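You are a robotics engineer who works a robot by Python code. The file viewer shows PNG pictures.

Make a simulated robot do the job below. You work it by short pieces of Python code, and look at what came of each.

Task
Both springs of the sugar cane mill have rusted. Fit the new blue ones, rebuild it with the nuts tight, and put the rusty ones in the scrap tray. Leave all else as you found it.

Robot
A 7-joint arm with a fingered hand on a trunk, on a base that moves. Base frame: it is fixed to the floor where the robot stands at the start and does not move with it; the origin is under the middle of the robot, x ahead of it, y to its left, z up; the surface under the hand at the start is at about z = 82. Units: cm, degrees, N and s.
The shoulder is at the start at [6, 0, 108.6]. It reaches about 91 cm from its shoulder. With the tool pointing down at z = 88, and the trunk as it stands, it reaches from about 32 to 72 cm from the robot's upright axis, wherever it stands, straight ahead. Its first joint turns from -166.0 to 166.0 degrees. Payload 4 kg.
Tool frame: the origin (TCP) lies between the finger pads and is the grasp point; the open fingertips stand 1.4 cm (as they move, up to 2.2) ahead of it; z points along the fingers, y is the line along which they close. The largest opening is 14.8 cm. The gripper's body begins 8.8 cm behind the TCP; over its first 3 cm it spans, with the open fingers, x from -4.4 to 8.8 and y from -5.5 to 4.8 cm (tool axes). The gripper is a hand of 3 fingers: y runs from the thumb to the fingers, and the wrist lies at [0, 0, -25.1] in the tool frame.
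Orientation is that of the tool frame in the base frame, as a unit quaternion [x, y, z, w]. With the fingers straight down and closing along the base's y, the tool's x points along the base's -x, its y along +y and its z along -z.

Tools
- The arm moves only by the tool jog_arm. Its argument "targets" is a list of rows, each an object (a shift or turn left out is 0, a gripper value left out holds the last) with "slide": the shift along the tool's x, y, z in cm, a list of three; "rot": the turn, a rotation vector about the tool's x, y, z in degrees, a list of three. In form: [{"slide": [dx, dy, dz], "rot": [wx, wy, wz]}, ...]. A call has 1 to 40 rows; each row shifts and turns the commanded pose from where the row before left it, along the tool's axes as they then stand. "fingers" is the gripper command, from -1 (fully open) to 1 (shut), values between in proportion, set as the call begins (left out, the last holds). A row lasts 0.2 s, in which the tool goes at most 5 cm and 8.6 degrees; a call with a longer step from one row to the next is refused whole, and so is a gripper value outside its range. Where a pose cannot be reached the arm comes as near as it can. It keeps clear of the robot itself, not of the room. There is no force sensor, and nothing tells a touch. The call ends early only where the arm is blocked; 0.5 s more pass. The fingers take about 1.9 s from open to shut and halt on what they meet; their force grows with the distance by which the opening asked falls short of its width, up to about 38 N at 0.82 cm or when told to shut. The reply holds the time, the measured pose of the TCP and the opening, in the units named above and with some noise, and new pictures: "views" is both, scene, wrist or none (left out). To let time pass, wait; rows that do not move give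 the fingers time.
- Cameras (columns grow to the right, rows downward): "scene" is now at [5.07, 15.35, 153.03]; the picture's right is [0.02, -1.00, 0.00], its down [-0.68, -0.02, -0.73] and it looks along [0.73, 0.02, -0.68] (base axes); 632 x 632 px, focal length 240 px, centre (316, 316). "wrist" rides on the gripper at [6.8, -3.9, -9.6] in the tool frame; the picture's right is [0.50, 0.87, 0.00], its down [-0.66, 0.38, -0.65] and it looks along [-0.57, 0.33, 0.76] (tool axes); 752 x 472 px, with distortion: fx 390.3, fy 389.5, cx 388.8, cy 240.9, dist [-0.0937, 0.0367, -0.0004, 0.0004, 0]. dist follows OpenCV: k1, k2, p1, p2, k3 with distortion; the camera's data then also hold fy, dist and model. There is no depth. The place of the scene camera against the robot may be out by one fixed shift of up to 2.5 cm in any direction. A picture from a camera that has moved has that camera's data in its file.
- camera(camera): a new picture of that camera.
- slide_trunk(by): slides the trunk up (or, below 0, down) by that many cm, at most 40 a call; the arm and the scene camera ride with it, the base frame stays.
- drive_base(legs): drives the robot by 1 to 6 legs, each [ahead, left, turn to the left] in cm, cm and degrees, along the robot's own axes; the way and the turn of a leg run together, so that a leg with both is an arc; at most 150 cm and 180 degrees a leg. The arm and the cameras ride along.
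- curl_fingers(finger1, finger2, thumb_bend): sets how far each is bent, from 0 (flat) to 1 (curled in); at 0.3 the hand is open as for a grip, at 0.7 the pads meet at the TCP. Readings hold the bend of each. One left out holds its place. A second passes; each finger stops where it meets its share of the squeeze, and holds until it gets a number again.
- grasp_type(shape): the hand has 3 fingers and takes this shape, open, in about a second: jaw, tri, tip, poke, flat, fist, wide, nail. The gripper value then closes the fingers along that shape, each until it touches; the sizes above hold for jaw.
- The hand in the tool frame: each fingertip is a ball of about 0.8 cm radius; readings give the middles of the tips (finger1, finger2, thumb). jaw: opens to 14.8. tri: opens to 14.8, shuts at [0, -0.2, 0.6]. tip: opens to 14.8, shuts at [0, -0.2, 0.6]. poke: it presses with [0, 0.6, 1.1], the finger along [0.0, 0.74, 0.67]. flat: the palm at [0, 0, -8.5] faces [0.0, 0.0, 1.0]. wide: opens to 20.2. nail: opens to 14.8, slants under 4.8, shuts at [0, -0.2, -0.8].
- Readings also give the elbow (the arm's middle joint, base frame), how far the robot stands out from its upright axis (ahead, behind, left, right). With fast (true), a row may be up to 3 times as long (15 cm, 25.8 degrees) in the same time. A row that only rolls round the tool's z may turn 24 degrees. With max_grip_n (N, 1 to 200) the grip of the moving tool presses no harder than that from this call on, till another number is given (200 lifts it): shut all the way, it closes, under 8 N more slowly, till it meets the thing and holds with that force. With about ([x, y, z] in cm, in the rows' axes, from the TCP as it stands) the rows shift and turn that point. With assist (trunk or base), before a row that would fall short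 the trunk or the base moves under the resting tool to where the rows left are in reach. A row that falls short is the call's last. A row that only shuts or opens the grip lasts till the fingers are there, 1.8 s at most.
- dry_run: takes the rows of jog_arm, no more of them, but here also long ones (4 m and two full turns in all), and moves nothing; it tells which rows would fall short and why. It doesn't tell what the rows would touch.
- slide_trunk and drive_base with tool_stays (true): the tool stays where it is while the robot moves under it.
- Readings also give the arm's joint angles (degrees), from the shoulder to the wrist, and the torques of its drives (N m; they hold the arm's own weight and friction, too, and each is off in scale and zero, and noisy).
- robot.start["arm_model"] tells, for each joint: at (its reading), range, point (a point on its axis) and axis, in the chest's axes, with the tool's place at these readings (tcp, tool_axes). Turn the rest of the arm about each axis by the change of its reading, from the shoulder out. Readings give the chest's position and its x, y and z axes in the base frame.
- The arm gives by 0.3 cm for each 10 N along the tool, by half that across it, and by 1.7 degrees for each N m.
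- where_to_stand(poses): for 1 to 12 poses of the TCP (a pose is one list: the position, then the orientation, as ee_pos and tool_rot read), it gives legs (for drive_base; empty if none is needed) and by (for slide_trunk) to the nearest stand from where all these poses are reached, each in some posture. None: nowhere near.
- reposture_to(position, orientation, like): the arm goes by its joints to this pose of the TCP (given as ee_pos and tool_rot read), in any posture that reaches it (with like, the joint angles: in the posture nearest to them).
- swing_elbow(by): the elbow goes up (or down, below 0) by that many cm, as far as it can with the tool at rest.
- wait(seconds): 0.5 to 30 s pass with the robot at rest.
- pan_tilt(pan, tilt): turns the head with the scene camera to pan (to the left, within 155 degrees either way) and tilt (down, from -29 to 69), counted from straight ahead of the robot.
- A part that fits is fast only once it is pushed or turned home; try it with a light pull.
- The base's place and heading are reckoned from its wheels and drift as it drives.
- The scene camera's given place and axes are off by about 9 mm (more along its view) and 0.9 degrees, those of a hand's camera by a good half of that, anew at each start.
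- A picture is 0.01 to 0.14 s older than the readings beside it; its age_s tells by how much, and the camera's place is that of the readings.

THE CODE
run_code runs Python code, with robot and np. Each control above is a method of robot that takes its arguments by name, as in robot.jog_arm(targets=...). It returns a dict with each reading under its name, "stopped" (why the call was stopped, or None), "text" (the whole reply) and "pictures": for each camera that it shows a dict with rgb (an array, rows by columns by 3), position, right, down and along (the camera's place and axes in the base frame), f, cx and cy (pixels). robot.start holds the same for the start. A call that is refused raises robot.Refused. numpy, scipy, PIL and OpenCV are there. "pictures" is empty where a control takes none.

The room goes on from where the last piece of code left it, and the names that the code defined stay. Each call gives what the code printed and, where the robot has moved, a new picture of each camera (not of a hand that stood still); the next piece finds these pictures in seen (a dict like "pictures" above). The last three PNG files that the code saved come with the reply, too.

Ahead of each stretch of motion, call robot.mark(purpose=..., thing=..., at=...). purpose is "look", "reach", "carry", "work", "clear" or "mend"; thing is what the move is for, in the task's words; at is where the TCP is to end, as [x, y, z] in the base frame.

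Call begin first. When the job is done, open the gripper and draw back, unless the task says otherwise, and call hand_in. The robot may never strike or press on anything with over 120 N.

Request:
begin()

```text
The code runs in /workdir/runs/start0.
time_s: 0.0
ee_pos: [30.08, -17.4, 124.88]
tool_rot: [0.0, 1.0, 0.0, 0.0]
opening: 14.77
shape: jaw
bend: [0.3, 0.3, 0.3]
fingertips: [[7.09, 4.12, 0.56], [-7.09, 4.1, 0.57], [0.04, -8.22, 0.59]]
joint angles: [-36.3, -19.7, -51.5, 92.7, -15.5, 99.5, -106.1]
joint torques: [0.04, 0.78, 1.93, -5.93, -0.05, 0.0, 0.02]
elbow: [0.45, -7.58, 140.86]
trunk travel left (down, up): [-52.1, 6.9]
robot x, y, heading: [0.03, 0.19, -0.1]
stands out: [38.3, 28.5, 33.0, 26.5]
chest position: [0.03, 0.04, 108.51]
chest axes: [[1.0, 0.0, 0.0], [0.0, 1.0, 0.0], [0.0, 0.0, 1.0]]
head pan, tilt: [1.3, 42.8]
at 0 s; pictures: scene, wrist
```

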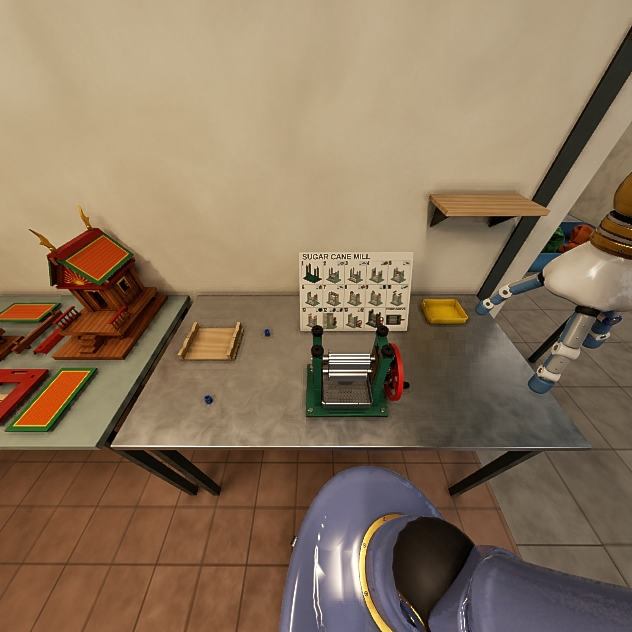

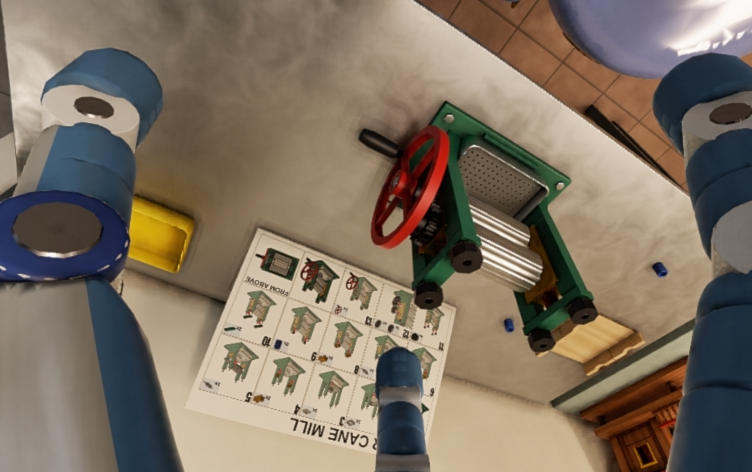

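```python
from PIL import Image
import cv2, json
print(robot.start.keys())
print(robot.start['arm_model'])
for k,p in robot.start['pictures'].items():
    print(k,{a:b for a,b in p.items() if a!='rgb'})
S=robot.start['pictures']['scene']; W=robot.start['pictures']['wrist']
def crop(img,box,s,name):
    im=Image.fromarray(img).crop(box); im=im.resize((int(im.width*s),int(im.height*s)),Image.LANCZOS); im.save(name)
crop(S['rgb'],(280,240,440,430),6,'a.png')
crop(W['rgb'],(340,80,660,400),3.5,'b.png')
crop(np.ascontiguousarray(W['rgb'][::-1,::-1]),(270,0,590,260),4,'c.png')
```

```text
dict_keys(['stopped', 'text', 'time_s', 'ee_pos', 'tool_rot', 'opening', 'shape', 'bend', 'fingertips', 'joint angles', 'joint torques', 'elbow', 'trunk travel left (down, up)', 'robot x, y, heading', 'stands out', 'chest position', 'chest axes', 'head pan, tilt', 'pictures', 'arm_model'])
{'at': [-36.27, -19.74, -51.46, 92.74, -15.53, 99.51, -106.11], 'range': [[-164.0, 164.0], [-84.0, 118.0], [-147.0, 147.0], [2.0, 147.0], [-164.0, 164.0], [-115.0, 115.0], [-172.0, 172.0]], 'point': [[6.0, 0.0, -16.17], [6.0, 0.0, 0.02], [3.25, -2.02, 9.52], [0.26, -7.76, 32.47], [9.23, -11.37, 37.65], [30.07, -17.39, 41.28], [30.07, -17.39, 34.28]], 'axis': [[0.0, 0.0, -1.0], [-0.5916, 0.8062, 0.0], [-0.2722, -0.1998, 0.9413], [0.2249, 0.9379, 0.2642], [0.9475, -0.2737, 0.1651], [0.2775, 0.9607, 0.0001], [-0.0001, 0.0001, -1.0]], 'slides': [False, False, False, False, False, False, False], 'tcp': [30.07, -17.39, 16.21], 'tool_axes': [[-1.0, 0.0001, 0.0001], [0.0001, 1.0, 0.0001], [-0.0001, 0.0001, -1.0]]}
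scene {'position': array([  5.07,  15.35, 153.03]), 'right': array([ 0.0226, -0.9997,  0.    ]), 'down': array([-0.6793, -0.0154, -0.7337]), 'along': array([ 0.7335,  0.0166, -0.6794]), 'f': 240.1, 'cx': 316.0, 'cy': 316.0, 'age_s': 0.046}
wrist {'position': array([ 23.29, -21.35, 134.38]), 'right': array([-5.011e-01,  8.654e-01,  2.000e-04]), 'down': array([0.6551, 0.3792, 0.6534]), 'along': array([ 0.5654,  0.3275, -0.7569]), 'f': 390.3, 'cx': 388.8, 'cy': 240.9, 'fy': 389.5, 'dist': array([-0.0937,  0.0367, -0.0004,  0.0004,  0.    ]), 'model': 'radial', 'age_s': 0.016}
at 0 s; pictures: a.png, b.png, c.png
```

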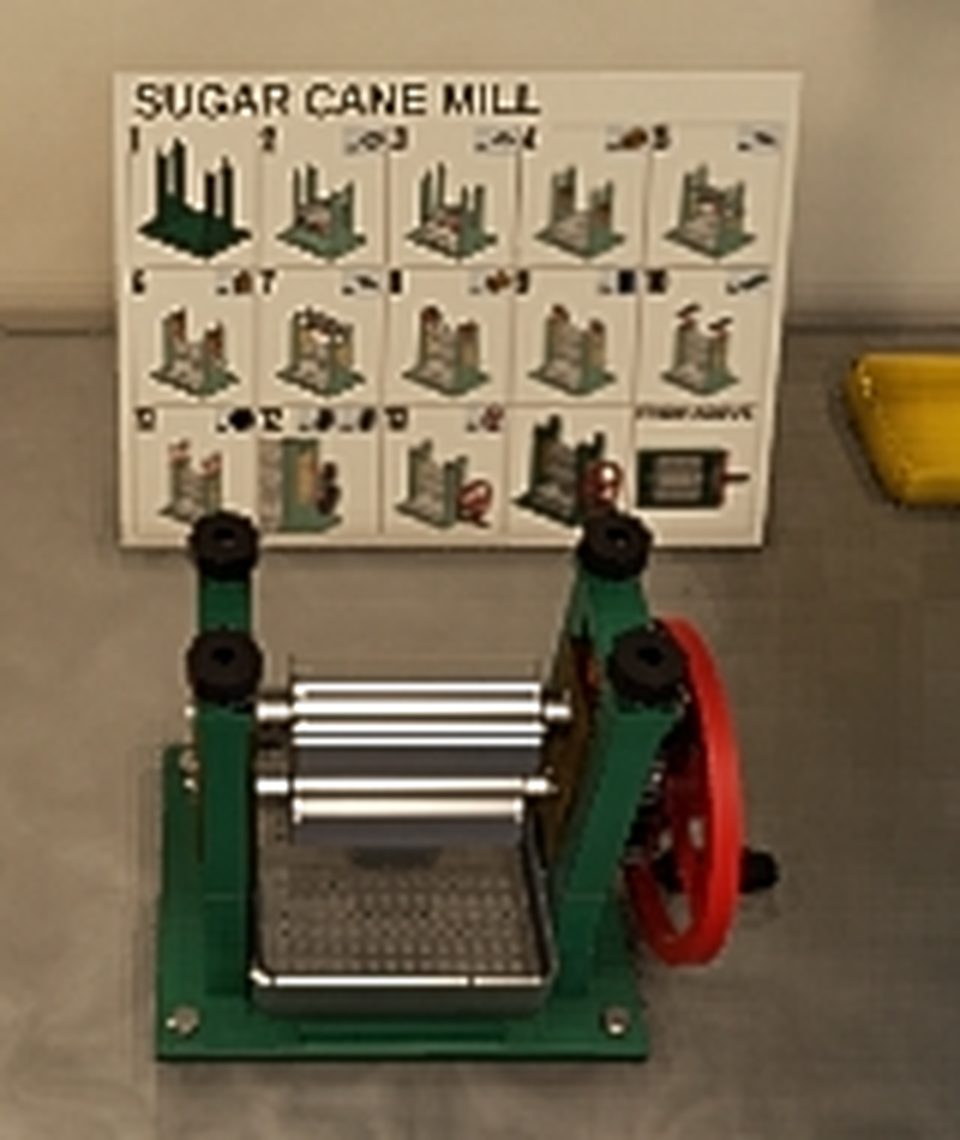

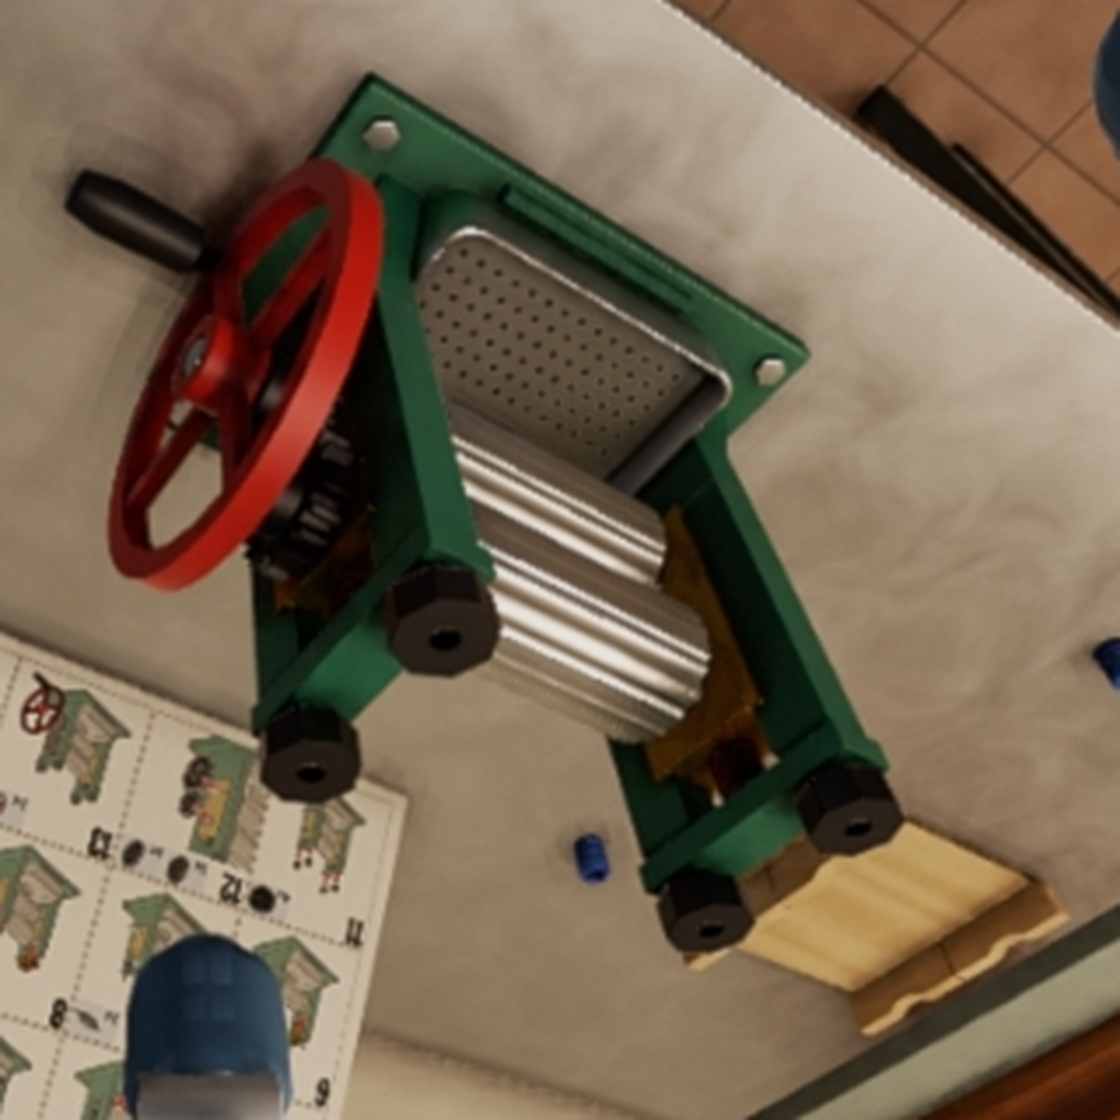

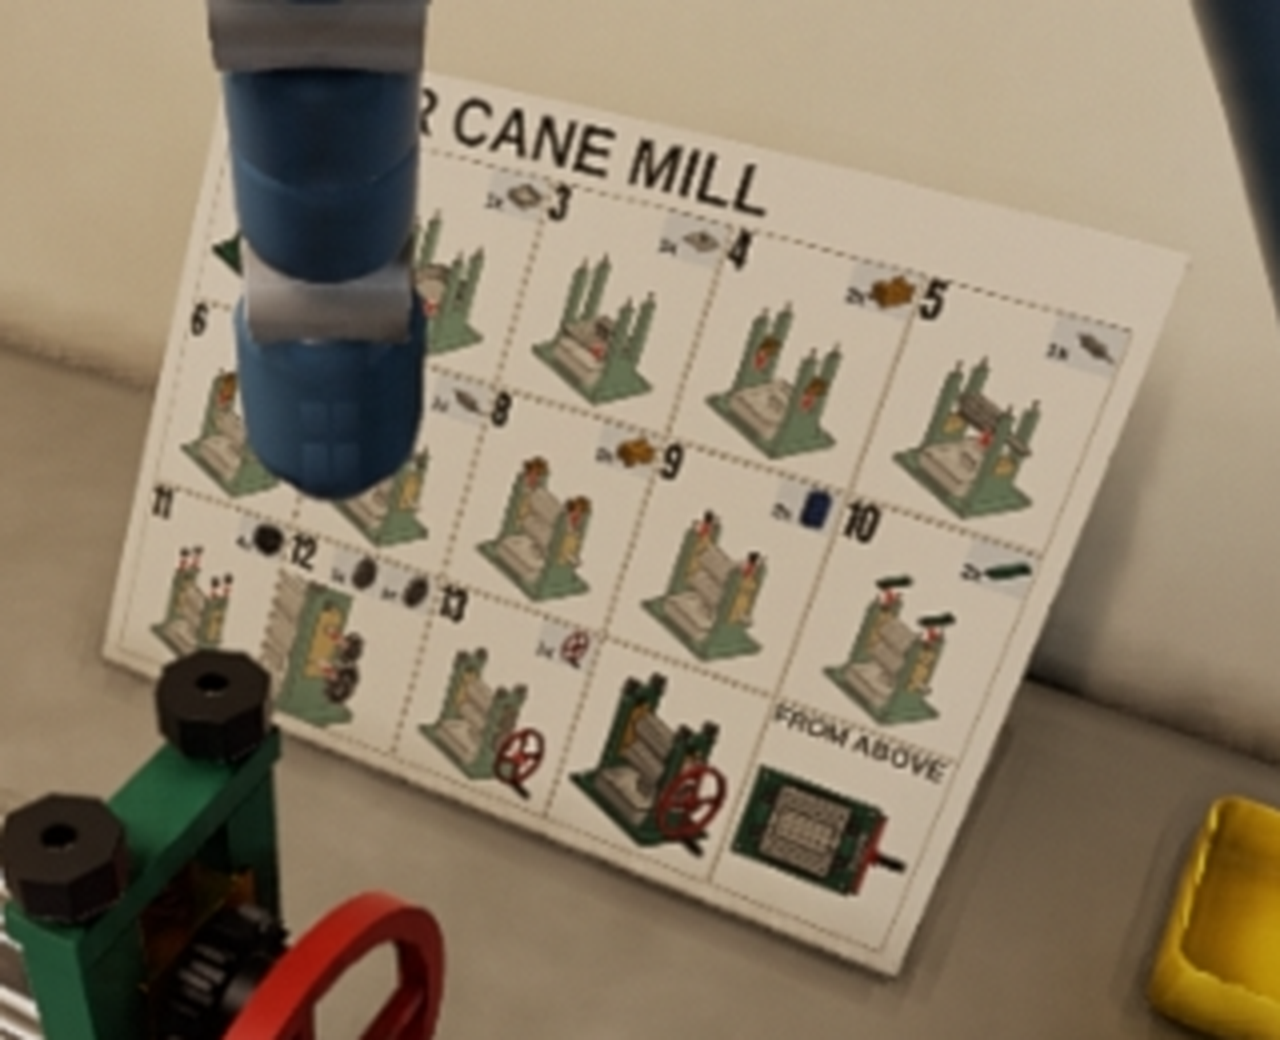

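```python
from scipy.spatial.transform import Rotation as R
def ray(p,u,v):
    if 'dist' in p and p.get('dist') is not None:
        K=np.array([[p['f'],0,p['cx']],[0,p['fy'],p['cy']],[0,0,1]])
        x,y=cv2.undistortPointsIter(np.array([[[u,v]]],float),K,np.array(p['dist']),None,None,(3,50,1e-9))[0,0]
    else:
        x=(u-p['cx'])/p['f']; y=(v-p['cy'])/p['f']
    d=p['right']*x+p['down']*y+p['along']
    return np.array(p['position'],float), d/np.linalg.norm(d)
def proj(p,P):
    P=np.atleast_2d(np.array(P,float))-p['position']
    x=P@p['right']/(P@p['along']); y=P@p['down']/(P@p['along'])
    if 'dist' in p and p.get('dist') is not None:
        k1,k2,p1,p2,k3=p['dist']; r2=x*x+y*y; s=1+k1*r2+k2*r2*r2+k3*r2**3
        xd=x*s+2*p1*x*y+p2*(r2+2*x*x); yd=y*s+p1*(r2+2*y*y)+2*p2*x*y
        return np.c_[xd*p['f']+p['cx'], yd*p['fy']+p['cy']]
    return np.c_[x*p['f']+p['cx'], y*p['f']+p['cy']]
def onz(p,u,v,z):
    o,d=ray(p,u,v); return o+d*(z-o[2])/d[2]
def tri(obs):
    A=np.zeros((3,3)); b=np.zeros(3)
    rs=[ray(*o) for o in obs]
    for o,d in rs:
        M=np.eye(3)-np.outer(d,d); A+=M; b+=M@o
    P=np.linalg.solve(A,b)
    return P,[float(np.linalg.norm(np.cross(P-o,d))) for o,d in rs]
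np.set_printoptions(precision=2,suppress=True,linewidth=160)
def sa(x,y): return (S,280+x/6-.5,240+y/6-.5)
def wb(x,y): return (W,340+x/3.5-.5,80+y/3.5-.5)
for n,a,b in [('nut near R',(648,656),(444,637)),('nut far R',(617,541),(311,772)),('nut near L',(224,656),(859,826)),('nut far L',(226,541),(710,928)),('bolt R',(617,1020),(381,133)),('bolt L',(183,1020),(768,371)),('corner R',(648,1055),(370,76)),('corner L',(157,1055),(808,352)),('handle',(775,870),(80,190))]:
    print(n,tri([sa(*a),wb(*b)]))
print('spring far',tri([(S,267,332),(W,509,325)]))
print('spring near',tri([(S,208,399),(W,660,269)]))
for n,uv in dict(tl=(190,296),tr=(490,297),bl=(112,446),br=(591,448),tray=(445,313),rest=(212,345)).items(): print(n,onz(S,*uv,82))
ims=[robot.camera(camera='scene')['pictures']['scene']['rgb'].astype(float) for i in range(6)]
Sav=np.mean(ims,0).astype(np.uint8)
ims=[robot.camera(camera='wrist')['pictures']['wrist']['rgb'].astype(float) for i in range(6)]
Wav=np.mean(ims,0).astype(np.uint8)
crop(Sav,(160,300,300,420),7,'a.png')
g=(255*(Wav/255.)**0.6).astype(np.uint8)
crop(np.ascontiguousarray(g[::-1,::-1]),(130,100,380,300),5,'b.png')
```

```text
nut near R (array([ 42.81,  -1.35, 106.92]), [0.4152255566390996, 0.41522555663907723])
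nut far R (array([ 49.57,  -1.28, 106.76]), [0.3431355064605262, 0.3431355064605197])
nut near L (array([ 42.67,  15.98, 106.88]), [0.2478146160523419, 0.24781461605232477])
nut far L (array([ 49.49,  16.04, 106.67]), [0.18327580524139422, 0.18327580524140025])
bolt R (array([38.2 , -3.6 , 84.54]), [0.5572246561915151, 0.5572246561915023])
bolt L (array([38.33, 17.83, 83.81]), [0.306135835322086, 0.30613583532208993])
corner R (array([36.78, -5.02, 83.82]), [0.5904608515113142, 0.5904608515113247])
corner L (array([36.81, 19.05, 83.28]), [0.2826414494468757, 0.28264144944689634])
handle (array([ 45.46, -12.75,  86.3 ]), [0.6934738806991357, 0.6934738806991373])
spring far (array([70.59, 36.49, 82.54]), [0.4778384417836683, 0.4778384417836617])
spring near (array([41.67, 49.91, 83.03]), [0.045920396140542254, 0.045920396140534114])
tl [94.47 77.67 82.  ]
tr [ 96.94 -65.43  82.  ]
bl [27.93 71.93 82.  ]
br [ 30.39 -59.23  82.  ]
tray [ 84.99 -39.79  82.  ]
rest [64.41 56.76 82.  ]
at 0 s; pictures: a.png, b.png
```

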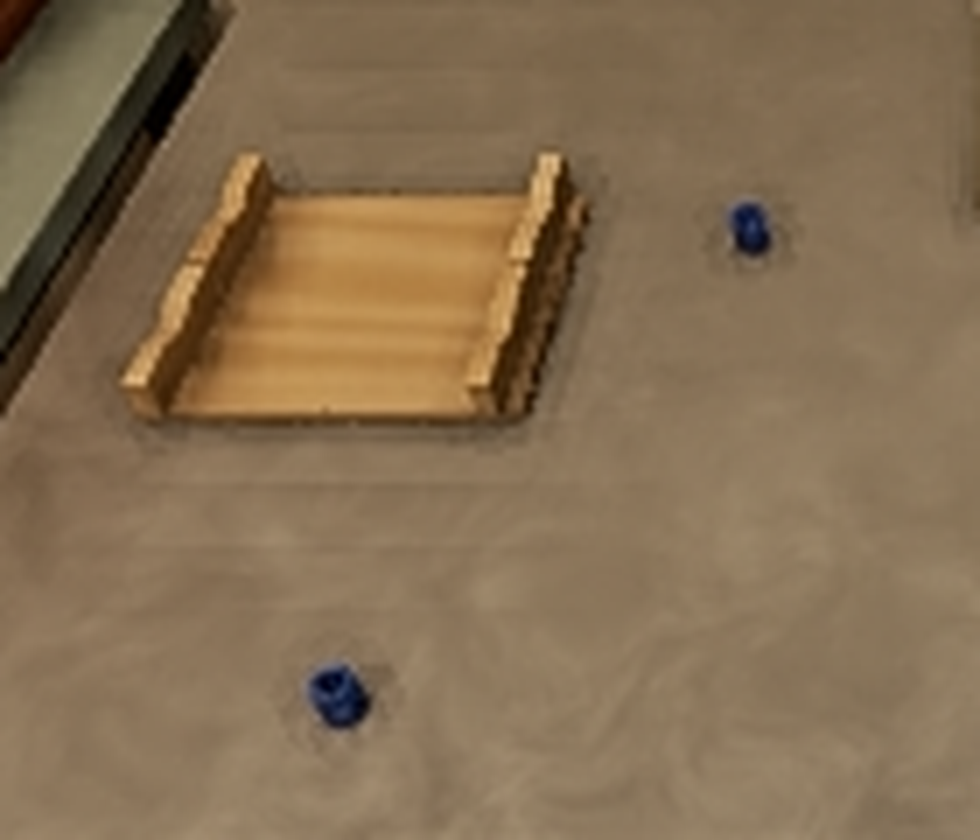

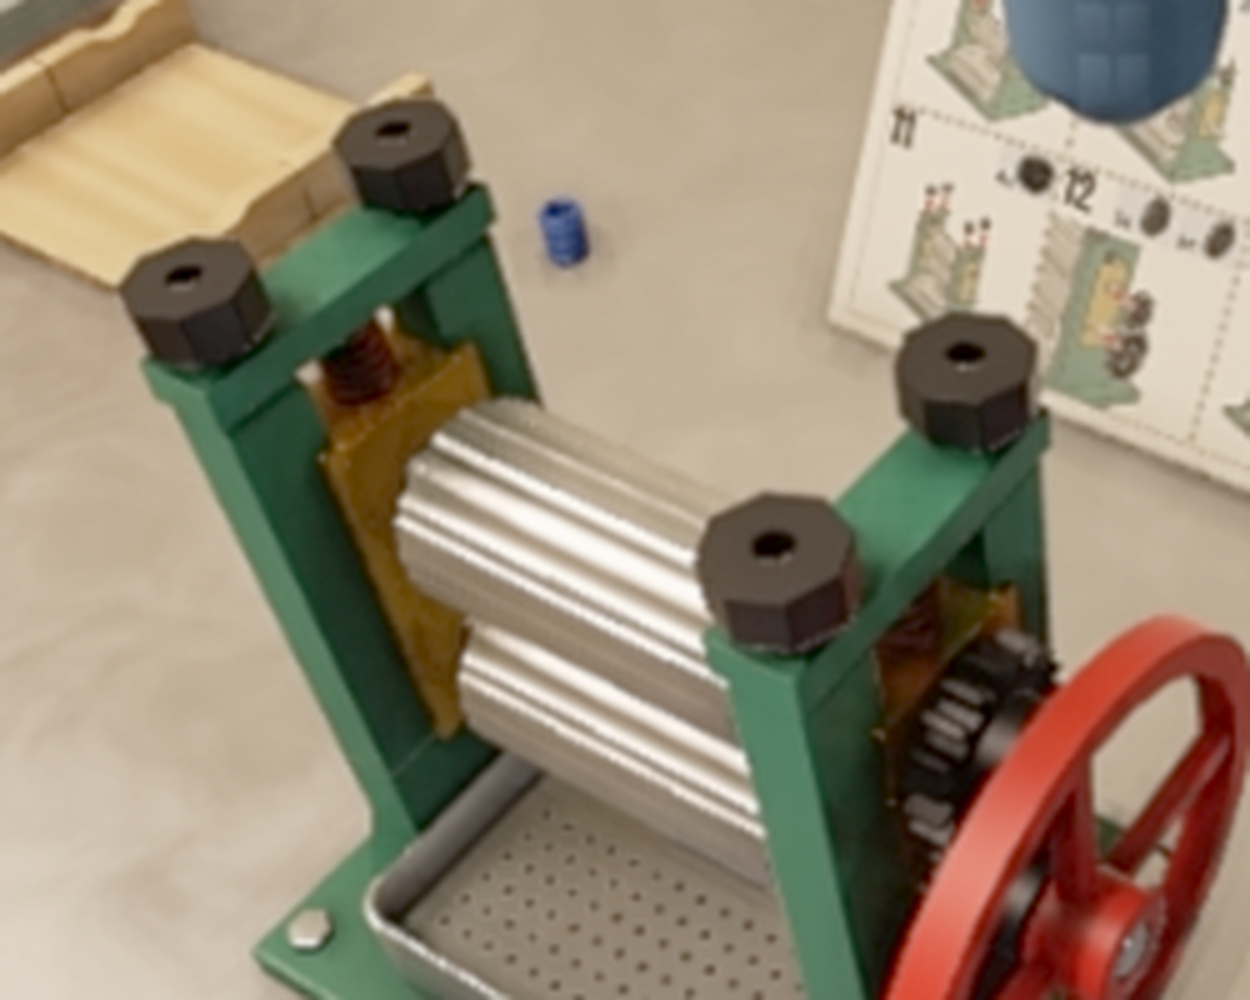

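```python
AM=robot.start['arm_model']
AT=np.array(AM['at']); RNG=np.array(AM['range']); PT=np.array(AM['point']); AX=np.array(AM['axis']); AX/=np.linalg.norm(AX,axis=1)[:,None]
def fk(q,chest=np.array([0.03,0.04,108.51]),allpts=False):
    Rm=np.eye(3); t=np.zeros(3); pts=[]
    for i in range(7):
        pts.append(Rm@PT[i]+t+chest)
        Ri=R.from_rotvec(AX[i]*np.radians(q[i]-AT[i])).as_matrix()
        t=t+Rm@(PT[i]-Ri@PT[i]); Rm=Rm@Ri
    p=Rm@np.array(AM['tcp'])+t+chest; Rt=Rm@np.array(AM['tool_axes']).T
    return (p,Rt,np.array(pts)) if allpts else (p,Rt)
print(fk(robot.start['joint angles'],allpts=True))
print(fk([0,0,0,0,0,0,0],allpts=True))
crop(Sav,(452,160,632,410),4.5,'a.png')
crop(Sav,(410,285,490,335),10,'b.png')
crop(Wav,(100,170,220,290),6,'c.png')
print(robot.start['text'])
print([m for m in dir(robot) if not m.startswith('_')])
```

```text
(array([ 30.13, -17.35, 124.73]), array([[-1.,  0.,  0.],
       [ 0.,  1.,  0.],
       [-0.,  0., -1.]]), array([[  6.03,   0.04,  92.34],
       [  6.03,   0.04, 108.53],
       [  3.29,  -1.98, 118.03],
       [  0.31,  -7.71, 140.99],
       [  9.28, -11.32, 146.17],
       [ 30.12, -17.35, 149.8 ],
       [ 30.12, -17.35, 142.8 ]]))
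(array([  6.04,   0.03, 199.59]), array([[-0., -1.,  0.],
       [ 1., -0., -0.],
       [ 0.,  0.,  1.]]), array([[  6.03,   0.04,  92.34],
       [  6.03,   0.04, 108.53],
       [  6.03,   0.04, 118.62],
       [  9.69,   0.04, 142.19],
       [  6.03,   0.04, 152.53],
       [  6.04,   0.04, 174.52],
       [  6.04,   0.04, 181.52]]))
time_s: 0.0
ee_pos: [30.08, -17.4, 124.88]
tool_rot: [0.0, 1.0, 0.0, 0.0]
opening: 14.77
shape: jaw
bend: [0.3, 0.3, 0.3]
fingertips: [[7.09, 4.12, 0.56], [-7.09, 4.1, 0.57], [0.04, -8.22, 0.59]]
joint angles: [-36.3, -19.7, -51.5, 92.7, -15.5, 99.5, -106.1]
joint torques: [0.04, 0.78, 1.93, -5.93, -0.05, 0.0, 0.02]
elbow: [0.45, -7.58, 140.86]
trunk travel left (down, up): [-52.1, 6.9]
robot x, y, heading: [0.03, 0.19, -0.1]
stands out: [38.3, 28.5, 33.0, 26.5]
chest position: [0.03, 0.04, 108.51]
chest axes: [[1.0, 0.0, 0.0], [0.0, 1.0, 0.0], [0.0, 0.0, 1.0]]
head pan, tilt: [1.3, 42.8]
['Refused', 'start']
at 0 s; pictures: a.png, b.png, c.png
```

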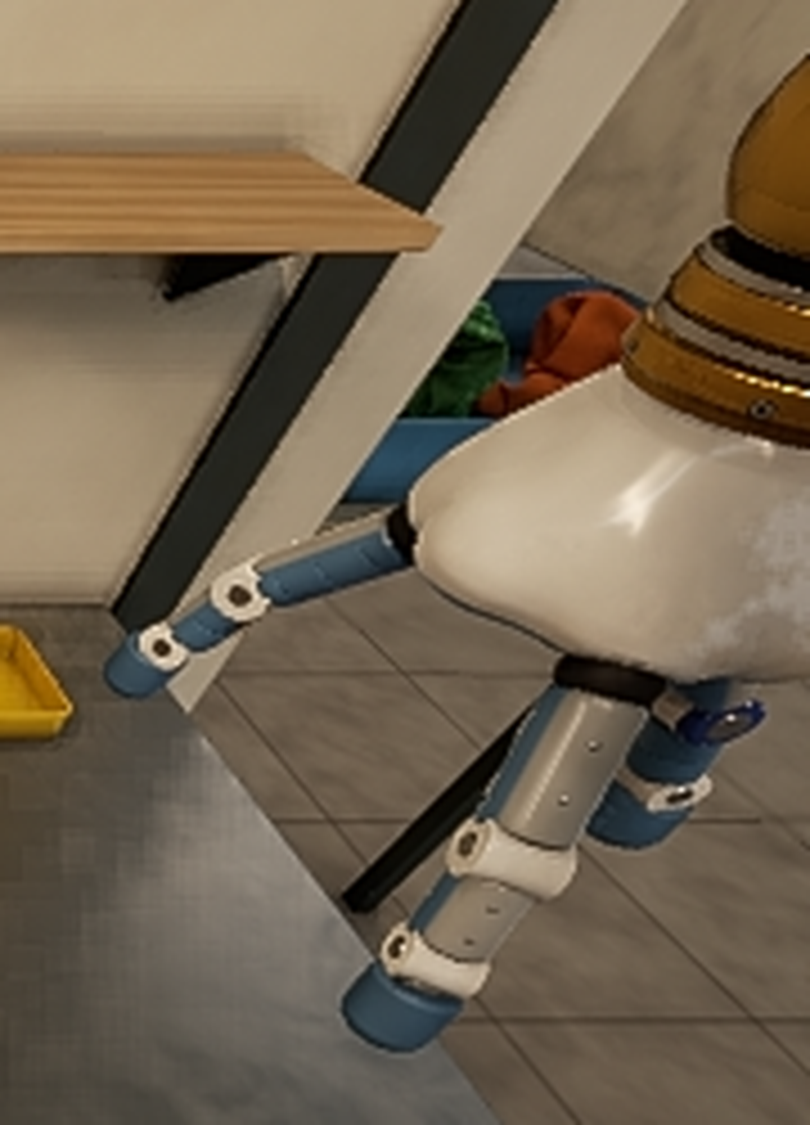

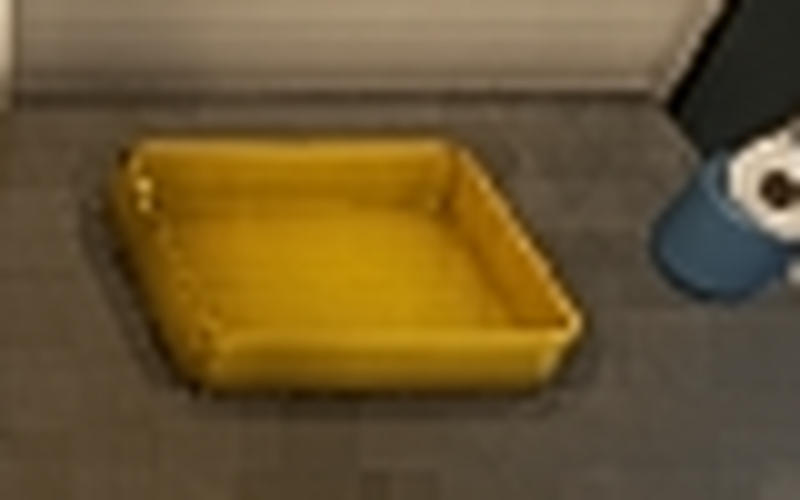

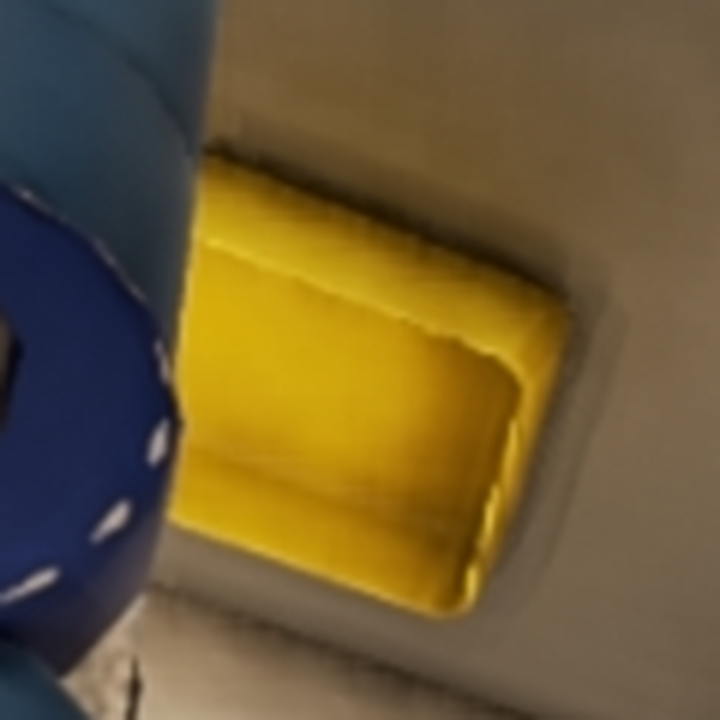

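```python
print(tri([(S,431.3,318.7),(W,186.3,232.5)]), tri([(S,423,299),(W,176.5,271)]))
for uv in [(431.3,318.7),(423,299),(455,299),(467.5,317)]: print(onz(S,*uv,85))
Qd=[0,1,0,0]
for name,poses in dict(far=[[70.6,36.5,84]+Qd],tray=[[80,-36,86]+Qd],mill=[[42.7,-1.3,106]+Qd,[49.5,16,106]+Qd,[42.7,-1.3,112]+Qd],
   allp=[[70.6,36.5,84]+Qd,[80,-36,86]+Qd,[42.7,-1.3,106]+Qd,[49.5,16,106]+Qd,[41.7,50,84]+Qd],
   nt=[[70.6,36.5,84]+Qd,[42.7,-1.3,112]+Qd,[49.5,16,106]+Qd,[41.7,50,84]+Qd]).items():
    r=robot.where_to_stand(poses=poses); print(name,r['text'])
```

```text
(array([ 77.49, -30.59,  84.33]), [0.8016022138705285, 0.8016022138705148]) (array([ 88.99, -30.47,  84.64]), [1.4698785699710202, 1.469878569971019])
[ 77.95 -30.52  85.  ]
[ 90.9  -31.04  85.  ]
[ 91.23 -45.48  85.  ]
[ 79.33 -45.88  85.  ]
far legs: [[15.0, 22.5, 0.0]]
by: 0.0
tray legs: [[30.0, -22.5, 0.0]]
by: -20.0
mill legs: []
by: 0.0
allp legs: [[30.0, -7.5, 0.0]]
by: -20.0
nt legs: [[15.0, 15.0, 0.0]]
by: 0.0
at 0 s; pictures: scene, wrist
```

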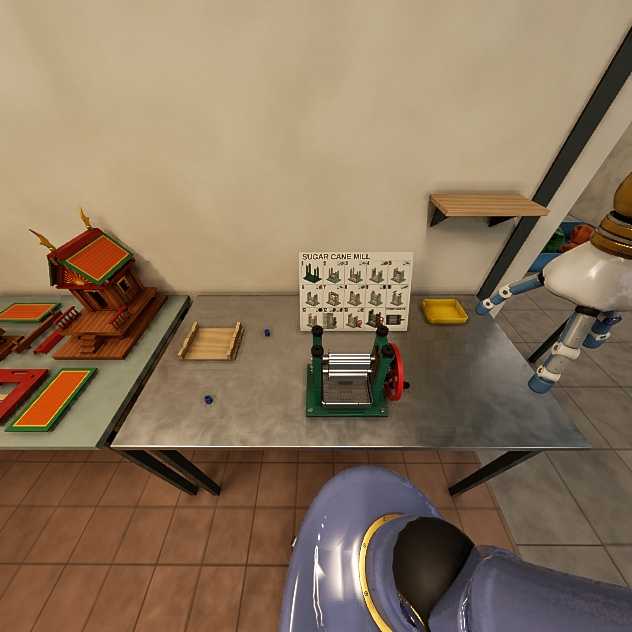

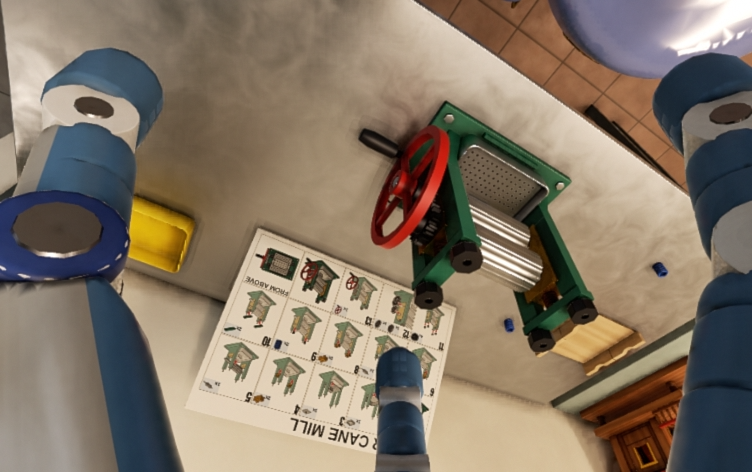

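```python
R0=np.diag([-1.,1,-1])
def Ry(psi): return R.from_euler('z',psi,degrees=True).as_matrix()@R0
class C: pass
st=C(); st.p=np.array([30.08,-17.4,124.88]); st.R=R0.copy(); st.psi=0.; st.last=robot.start
LOG=[]
def g_of(op): return float(np.clip(1-2*op/14.8,-1,1))
def rows_from(poses,p=None,Rc=None):
    p=st.p.copy() if p is None else p; Rc=st.R.copy() if Rc is None else Rc; rows=[]
    for q,Rq in poses:
        rows.append({'slide':[float(x) for x in Rc.T@(q-p)],'rot':[float(x) for x in R.from_matrix(Rc.T@Rq).as_rotvec(degrees=True)]})
        p=q; Rc=Rq
    return rows
def plan(wps,v=4.0,w=8.4):
    # wps: list of (pos,psi[,v]); straight pieces
    p=st.p.copy(); psi=st.psi; out=[]
    for wp in wps:
        q=np.array(wp[0],float); ps=psi if wp[1] is None else wp[1]; vv=wp[2] if len(wp)>2 else v
        d=np.linalg.norm(q-p); ww=w if d>1e-9 else 23.5
        n=max(1,int(np.ceil(max(d/vv,abs(ps-psi)/ww)-1e-9)))
        for i in range(1,n+1): out.append((p+(q-p)*i/n,psi+(ps-psi)*i/n))
        p=q; psi=ps
    return out
def yaw_of(r):
    M=R.from_quat(r['tool_rot']).as_matrix()@R0.T
    return np.degrees(np.arctan2(M[1,0],M[0,0]))
def rep(r):
    Rm=R.from_quat(r['tool_rot']).as_matrix()
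    e=R.from_matrix(Rm@st.R.T).as_rotvec(degrees=True)
    print('t',r['time_s'],'ee',r['ee_pos'],'err',np.array(r['ee_pos'])-st.p,'rot err',e,'psi',round(st.psi,1),'open',r['opening'],'stop',r['stopped'])
    print('   q',r['joint angles'],'tau',r['joint torques'],'chest',r['chest position'])
    print('   tips',r['fingertips'])
def run(seq,op=None,views=None,quiet=False,**kw):
    r=None
    for i in range(0,len(seq),40):
        part=seq[i:i+40]
        rows=rows_from([(q,Ry(ps)) for q,ps in part])
        a=dict(targets=rows,**kw)
        if op is not None: a['fingers']=g_of(op)
        if views and i+40>=len(seq): a['views']=views
        r=robot.jog_arm(**a)
        st.p=part[-1][0].copy(); st.psi=part[-1][1]; st.R=Ry(st.psi); st.last=r; LOG.append(r)
        if r['stopped']: print('STOPPED',r['text']); break
    if not quiet: rep(r)
    return r
def go(wps,op=None,views=None,v=4.0,w=8.4,**kw): return run(plan(wps,v,w),op,views,**kw)
def shot(cam='wrist',n=4):
    rs=[robot.camera(camera=cam) for i in range(n)]
    ps=[r['pictures'][cam] for r in rs]
    p=dict(ps[-1]); p['rgb']=np.mean([x['rgb'].astype(float) for x in ps],0).round().astype(np.uint8)
    for k in ['position','right','down','along']: p[k]=np.mean([x[k] for x in ps],0)
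    p['cmd']=(st.p.copy(),st.R.copy()); p['read']={k:v for k,v in st.last.items() if k!='pictures'}
    return p
def gam(img,g=0.6): return (255*(img/255.)**g).astype(np.uint8)
print(robot.camera(camera='wrist')['text'])
seq=plan([([44,-1.3,117],-95)])
print(robot.dry_run(targets=rows_from([(q,Ry(ps)) for q,ps in seq]))['text'])
robot.mark(purpose='reach',thing='near right nut',at=[42.8,-1.3,106])
r=run(seq,op=5.0)
V=[shot()]
Image.fromarray(V[0]['rgb']).resize((1504,944),Image.LANCZOS).save('a.png')
```

```text
taken
every row is in reach
fingertips at the last pose, as now bent (base frame): [[48.7, 5.4, 116.3], [47.4, -8.7, 116.3], [35.8, -0.6, 116.3]]
t 2.9 ee [43.95, -1.24, 116.79] err [-0.05  0.06 -0.21] rot err [-0.08  0.08  0.22] psi -95.0 open 4.99 stop None
   q [-29.8, 3.8, -33.6, 93.3, 2.0, 83.7, 1.0] tau [-0.1, -7.26, -0.32, -5.95, 0.0, -0.06, -0.02] chest [0.02, 0.04, 108.51]
   tips [[2.92, 1.57, 0.58], [-2.94, 1.51, 0.48], [0.03, -3.23, 0.68]]
at 3 s; pictures: scene, wrist, a.png
```

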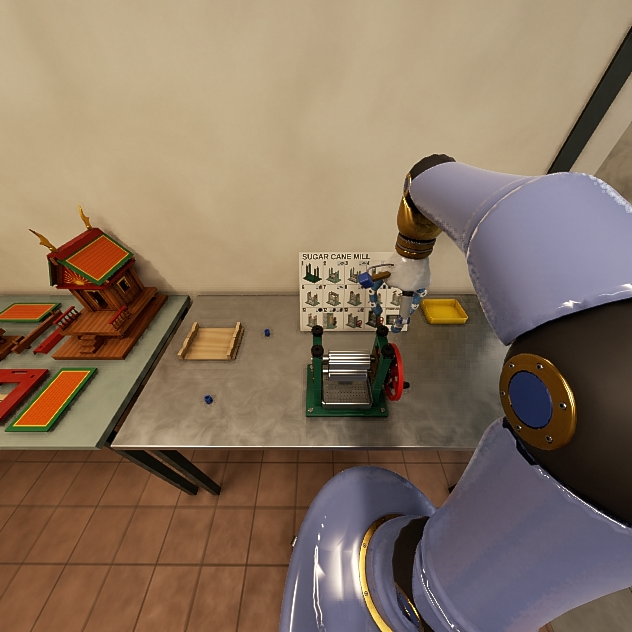

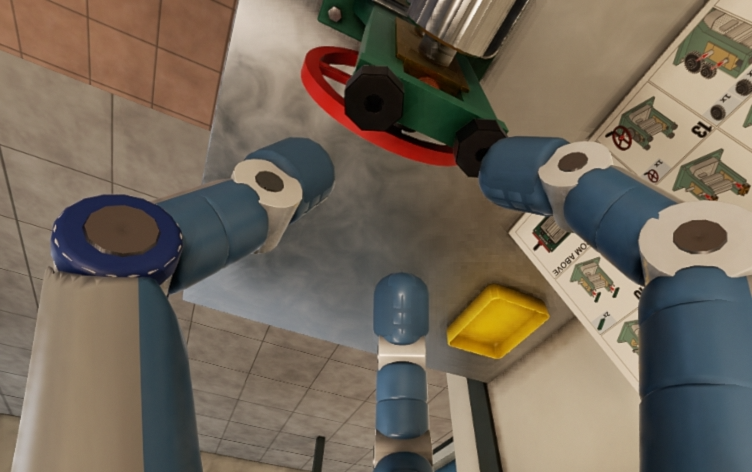

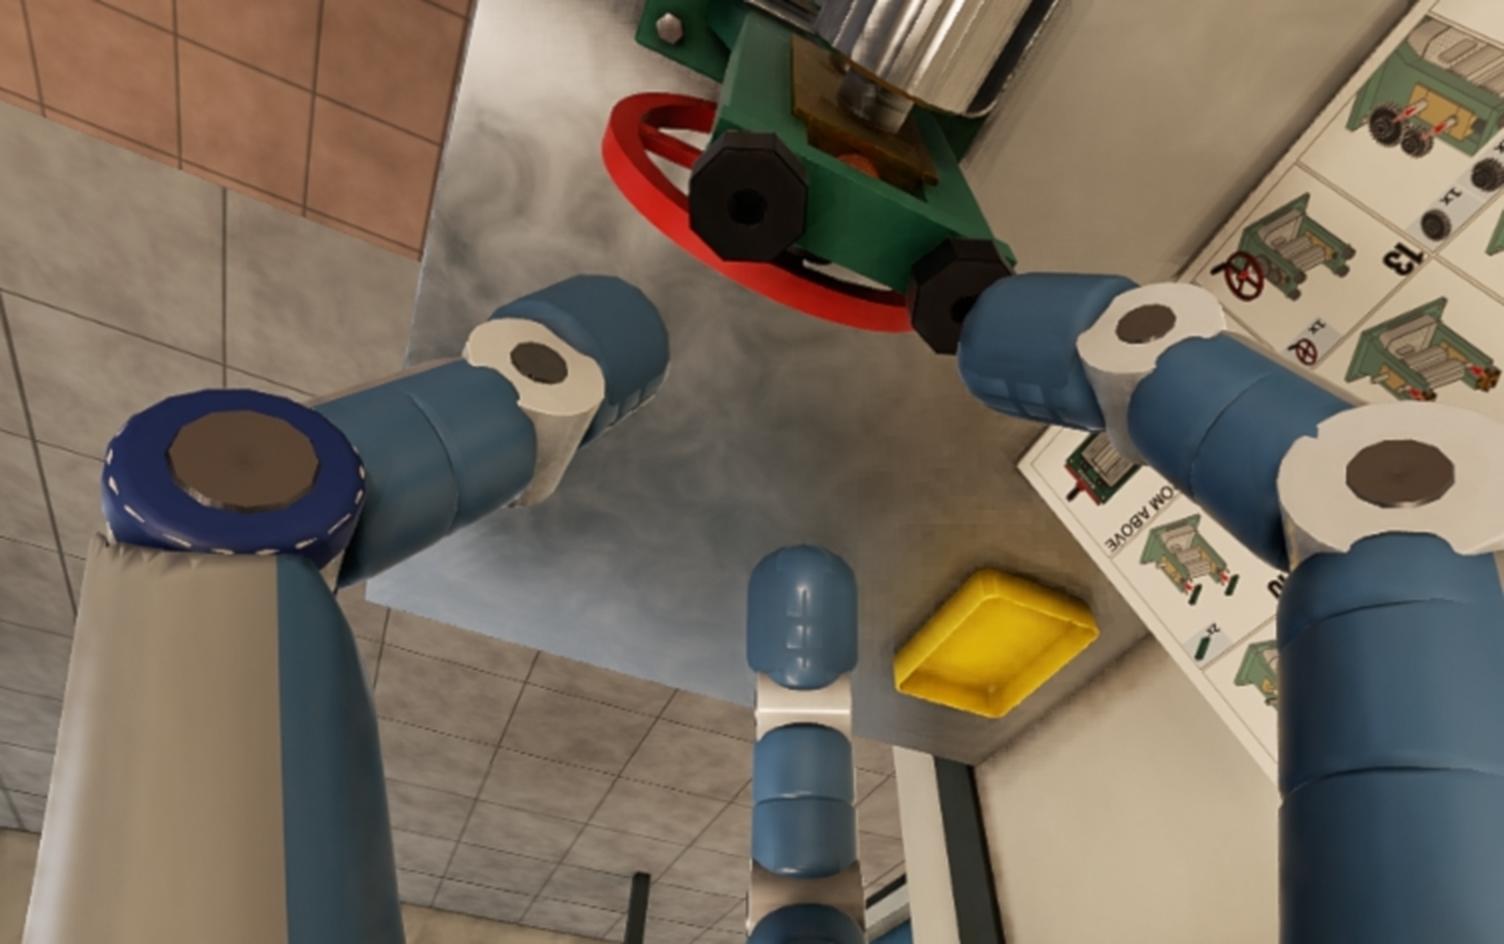

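```python
print(tri([(V[0],748/2-.25,206/2-.25),wb(444,637)]))
r=go([([43,-1.3,113],-180)])
V.append(shot())
Image.fromarray(gam(V[-1]['rgb'],0.7)).resize((1504,944),Image.LANCZOS).save('a.png')
```

```text
(array([ 42.95,  -1.39, 106.54]), [0.36718743384949853, 0.3671874338495105])
t 5.5 ee [43.01, -1.25, 112.93] err [ 0.01  0.05 -0.07] rot err [-0.    0.11 -0.23] psi -180.0 open 4.99 stop None
   q [-30.9, 2.2, -33.9, 101.9, 1.2, 76.4, 87.1] tau [0.22, -7.31, -0.25, -6.36, -0.02, -0.05, -0.02] chest [0.03, 0.04, 108.51]
   tips [[2.92, 1.57, 0.58], [-2.94, 1.51, 0.48], [0.03, -3.23, 0.68]]
at 6 s; pictures: scene, wrist, a.png
```

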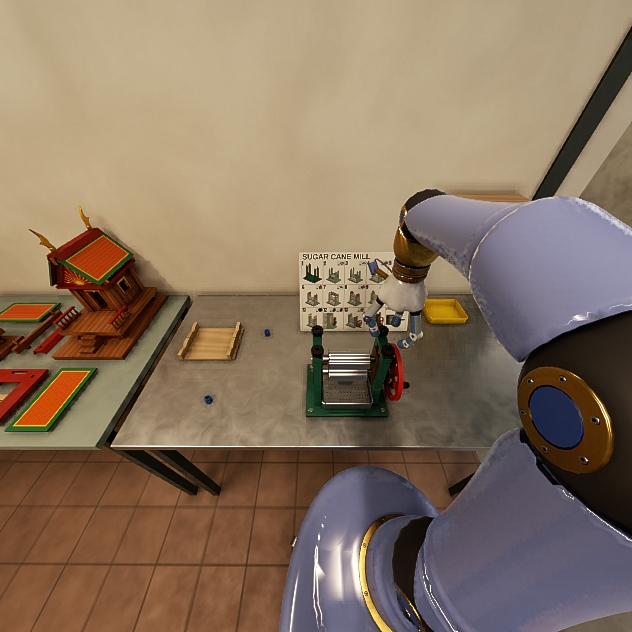

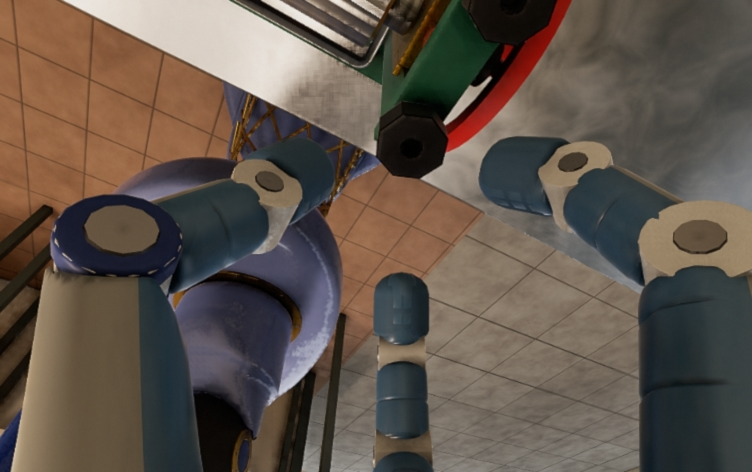

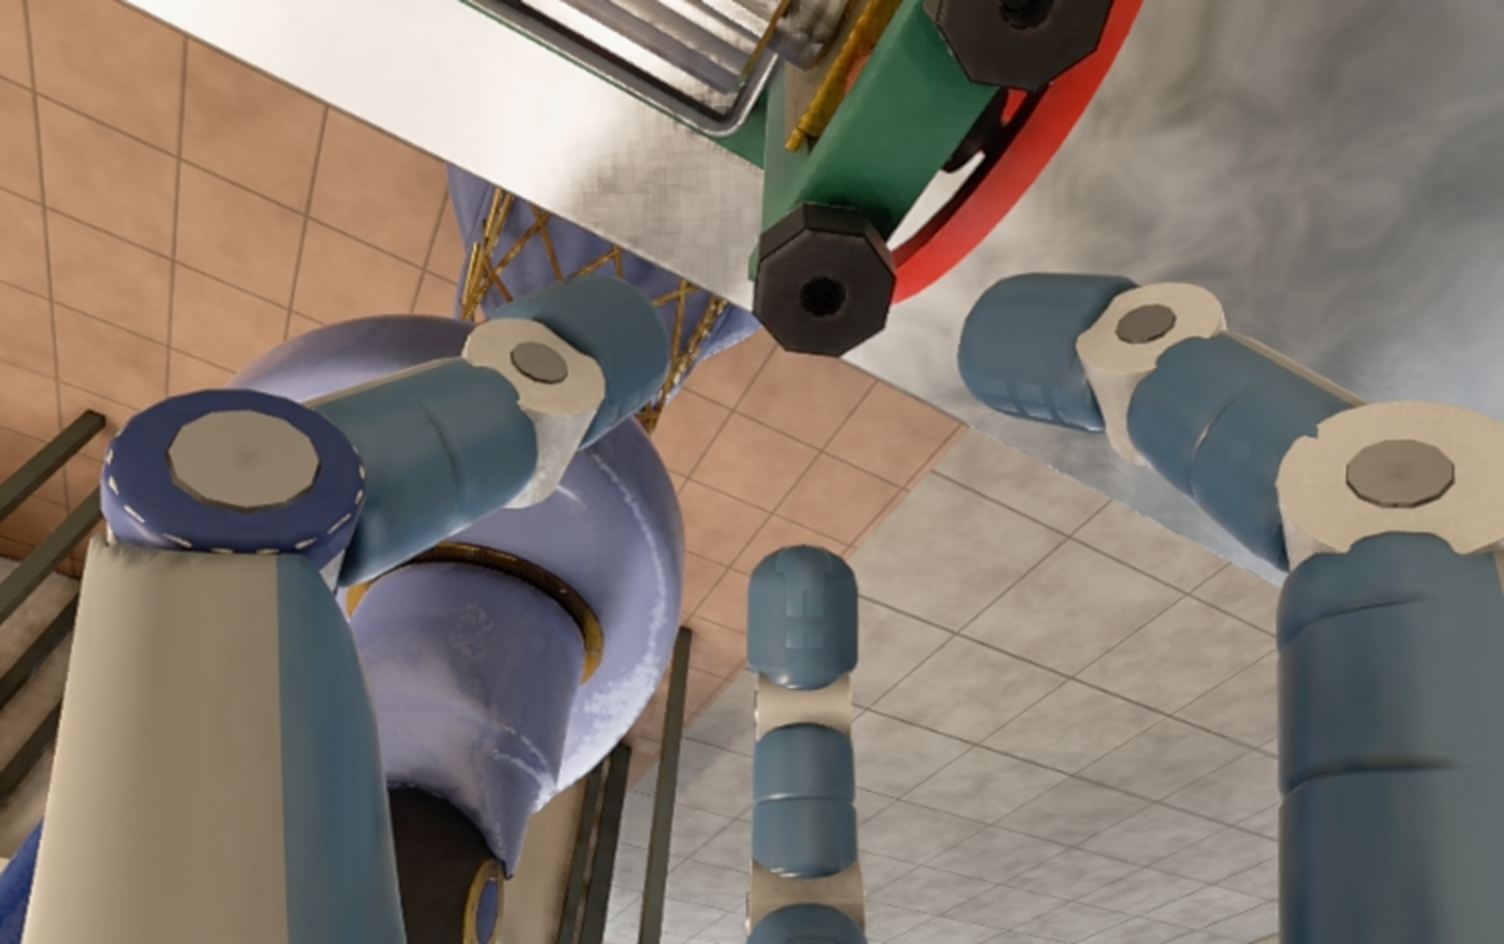

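```python
print(tri([(V[0],748/2-.25,206/2-.25),(V[1],822/2-.25,296/2-.25)]))
r=go([([43,-1.3,110.5],-258)])
V.append(shot())
crop(gam(V[-1]['rgb'],0.6),(280,60,560,300),4,'a.png')
crop(gam(V[1]['rgb'],0.5),(340,0,580,200),5,'b.png')
crop(gam(V[0]['rgb'],0.5),(300,0,540,200),5,'c.png')
```

```text
(array([ 43.24,  -1.9 , 106.73]), [0.35974370194549765, 0.3597437019454986])
t 8.0 ee [43.04, -1.36, 110.34] err [ 0.04 -0.06 -0.16] rot err [ 0.07  0.09 -0.23] psi -258.0 open 4.99 stop None
   q [-31.1, 3.1, -34.6, 105.5, 2.0, 72.0, 164.2] tau [-0.3, -6.55, -0.14, -6.04, -0.01, -0.14, 0.0] chest [0.04, 0.04, 108.51]
   tips [[2.92, 1.57, 0.58], [-2.94, 1.51, 0.48], [0.03, -3.23, 0.68]]
at 8 s; pictures: scene, wrist, a.png, b.png, c.png
```

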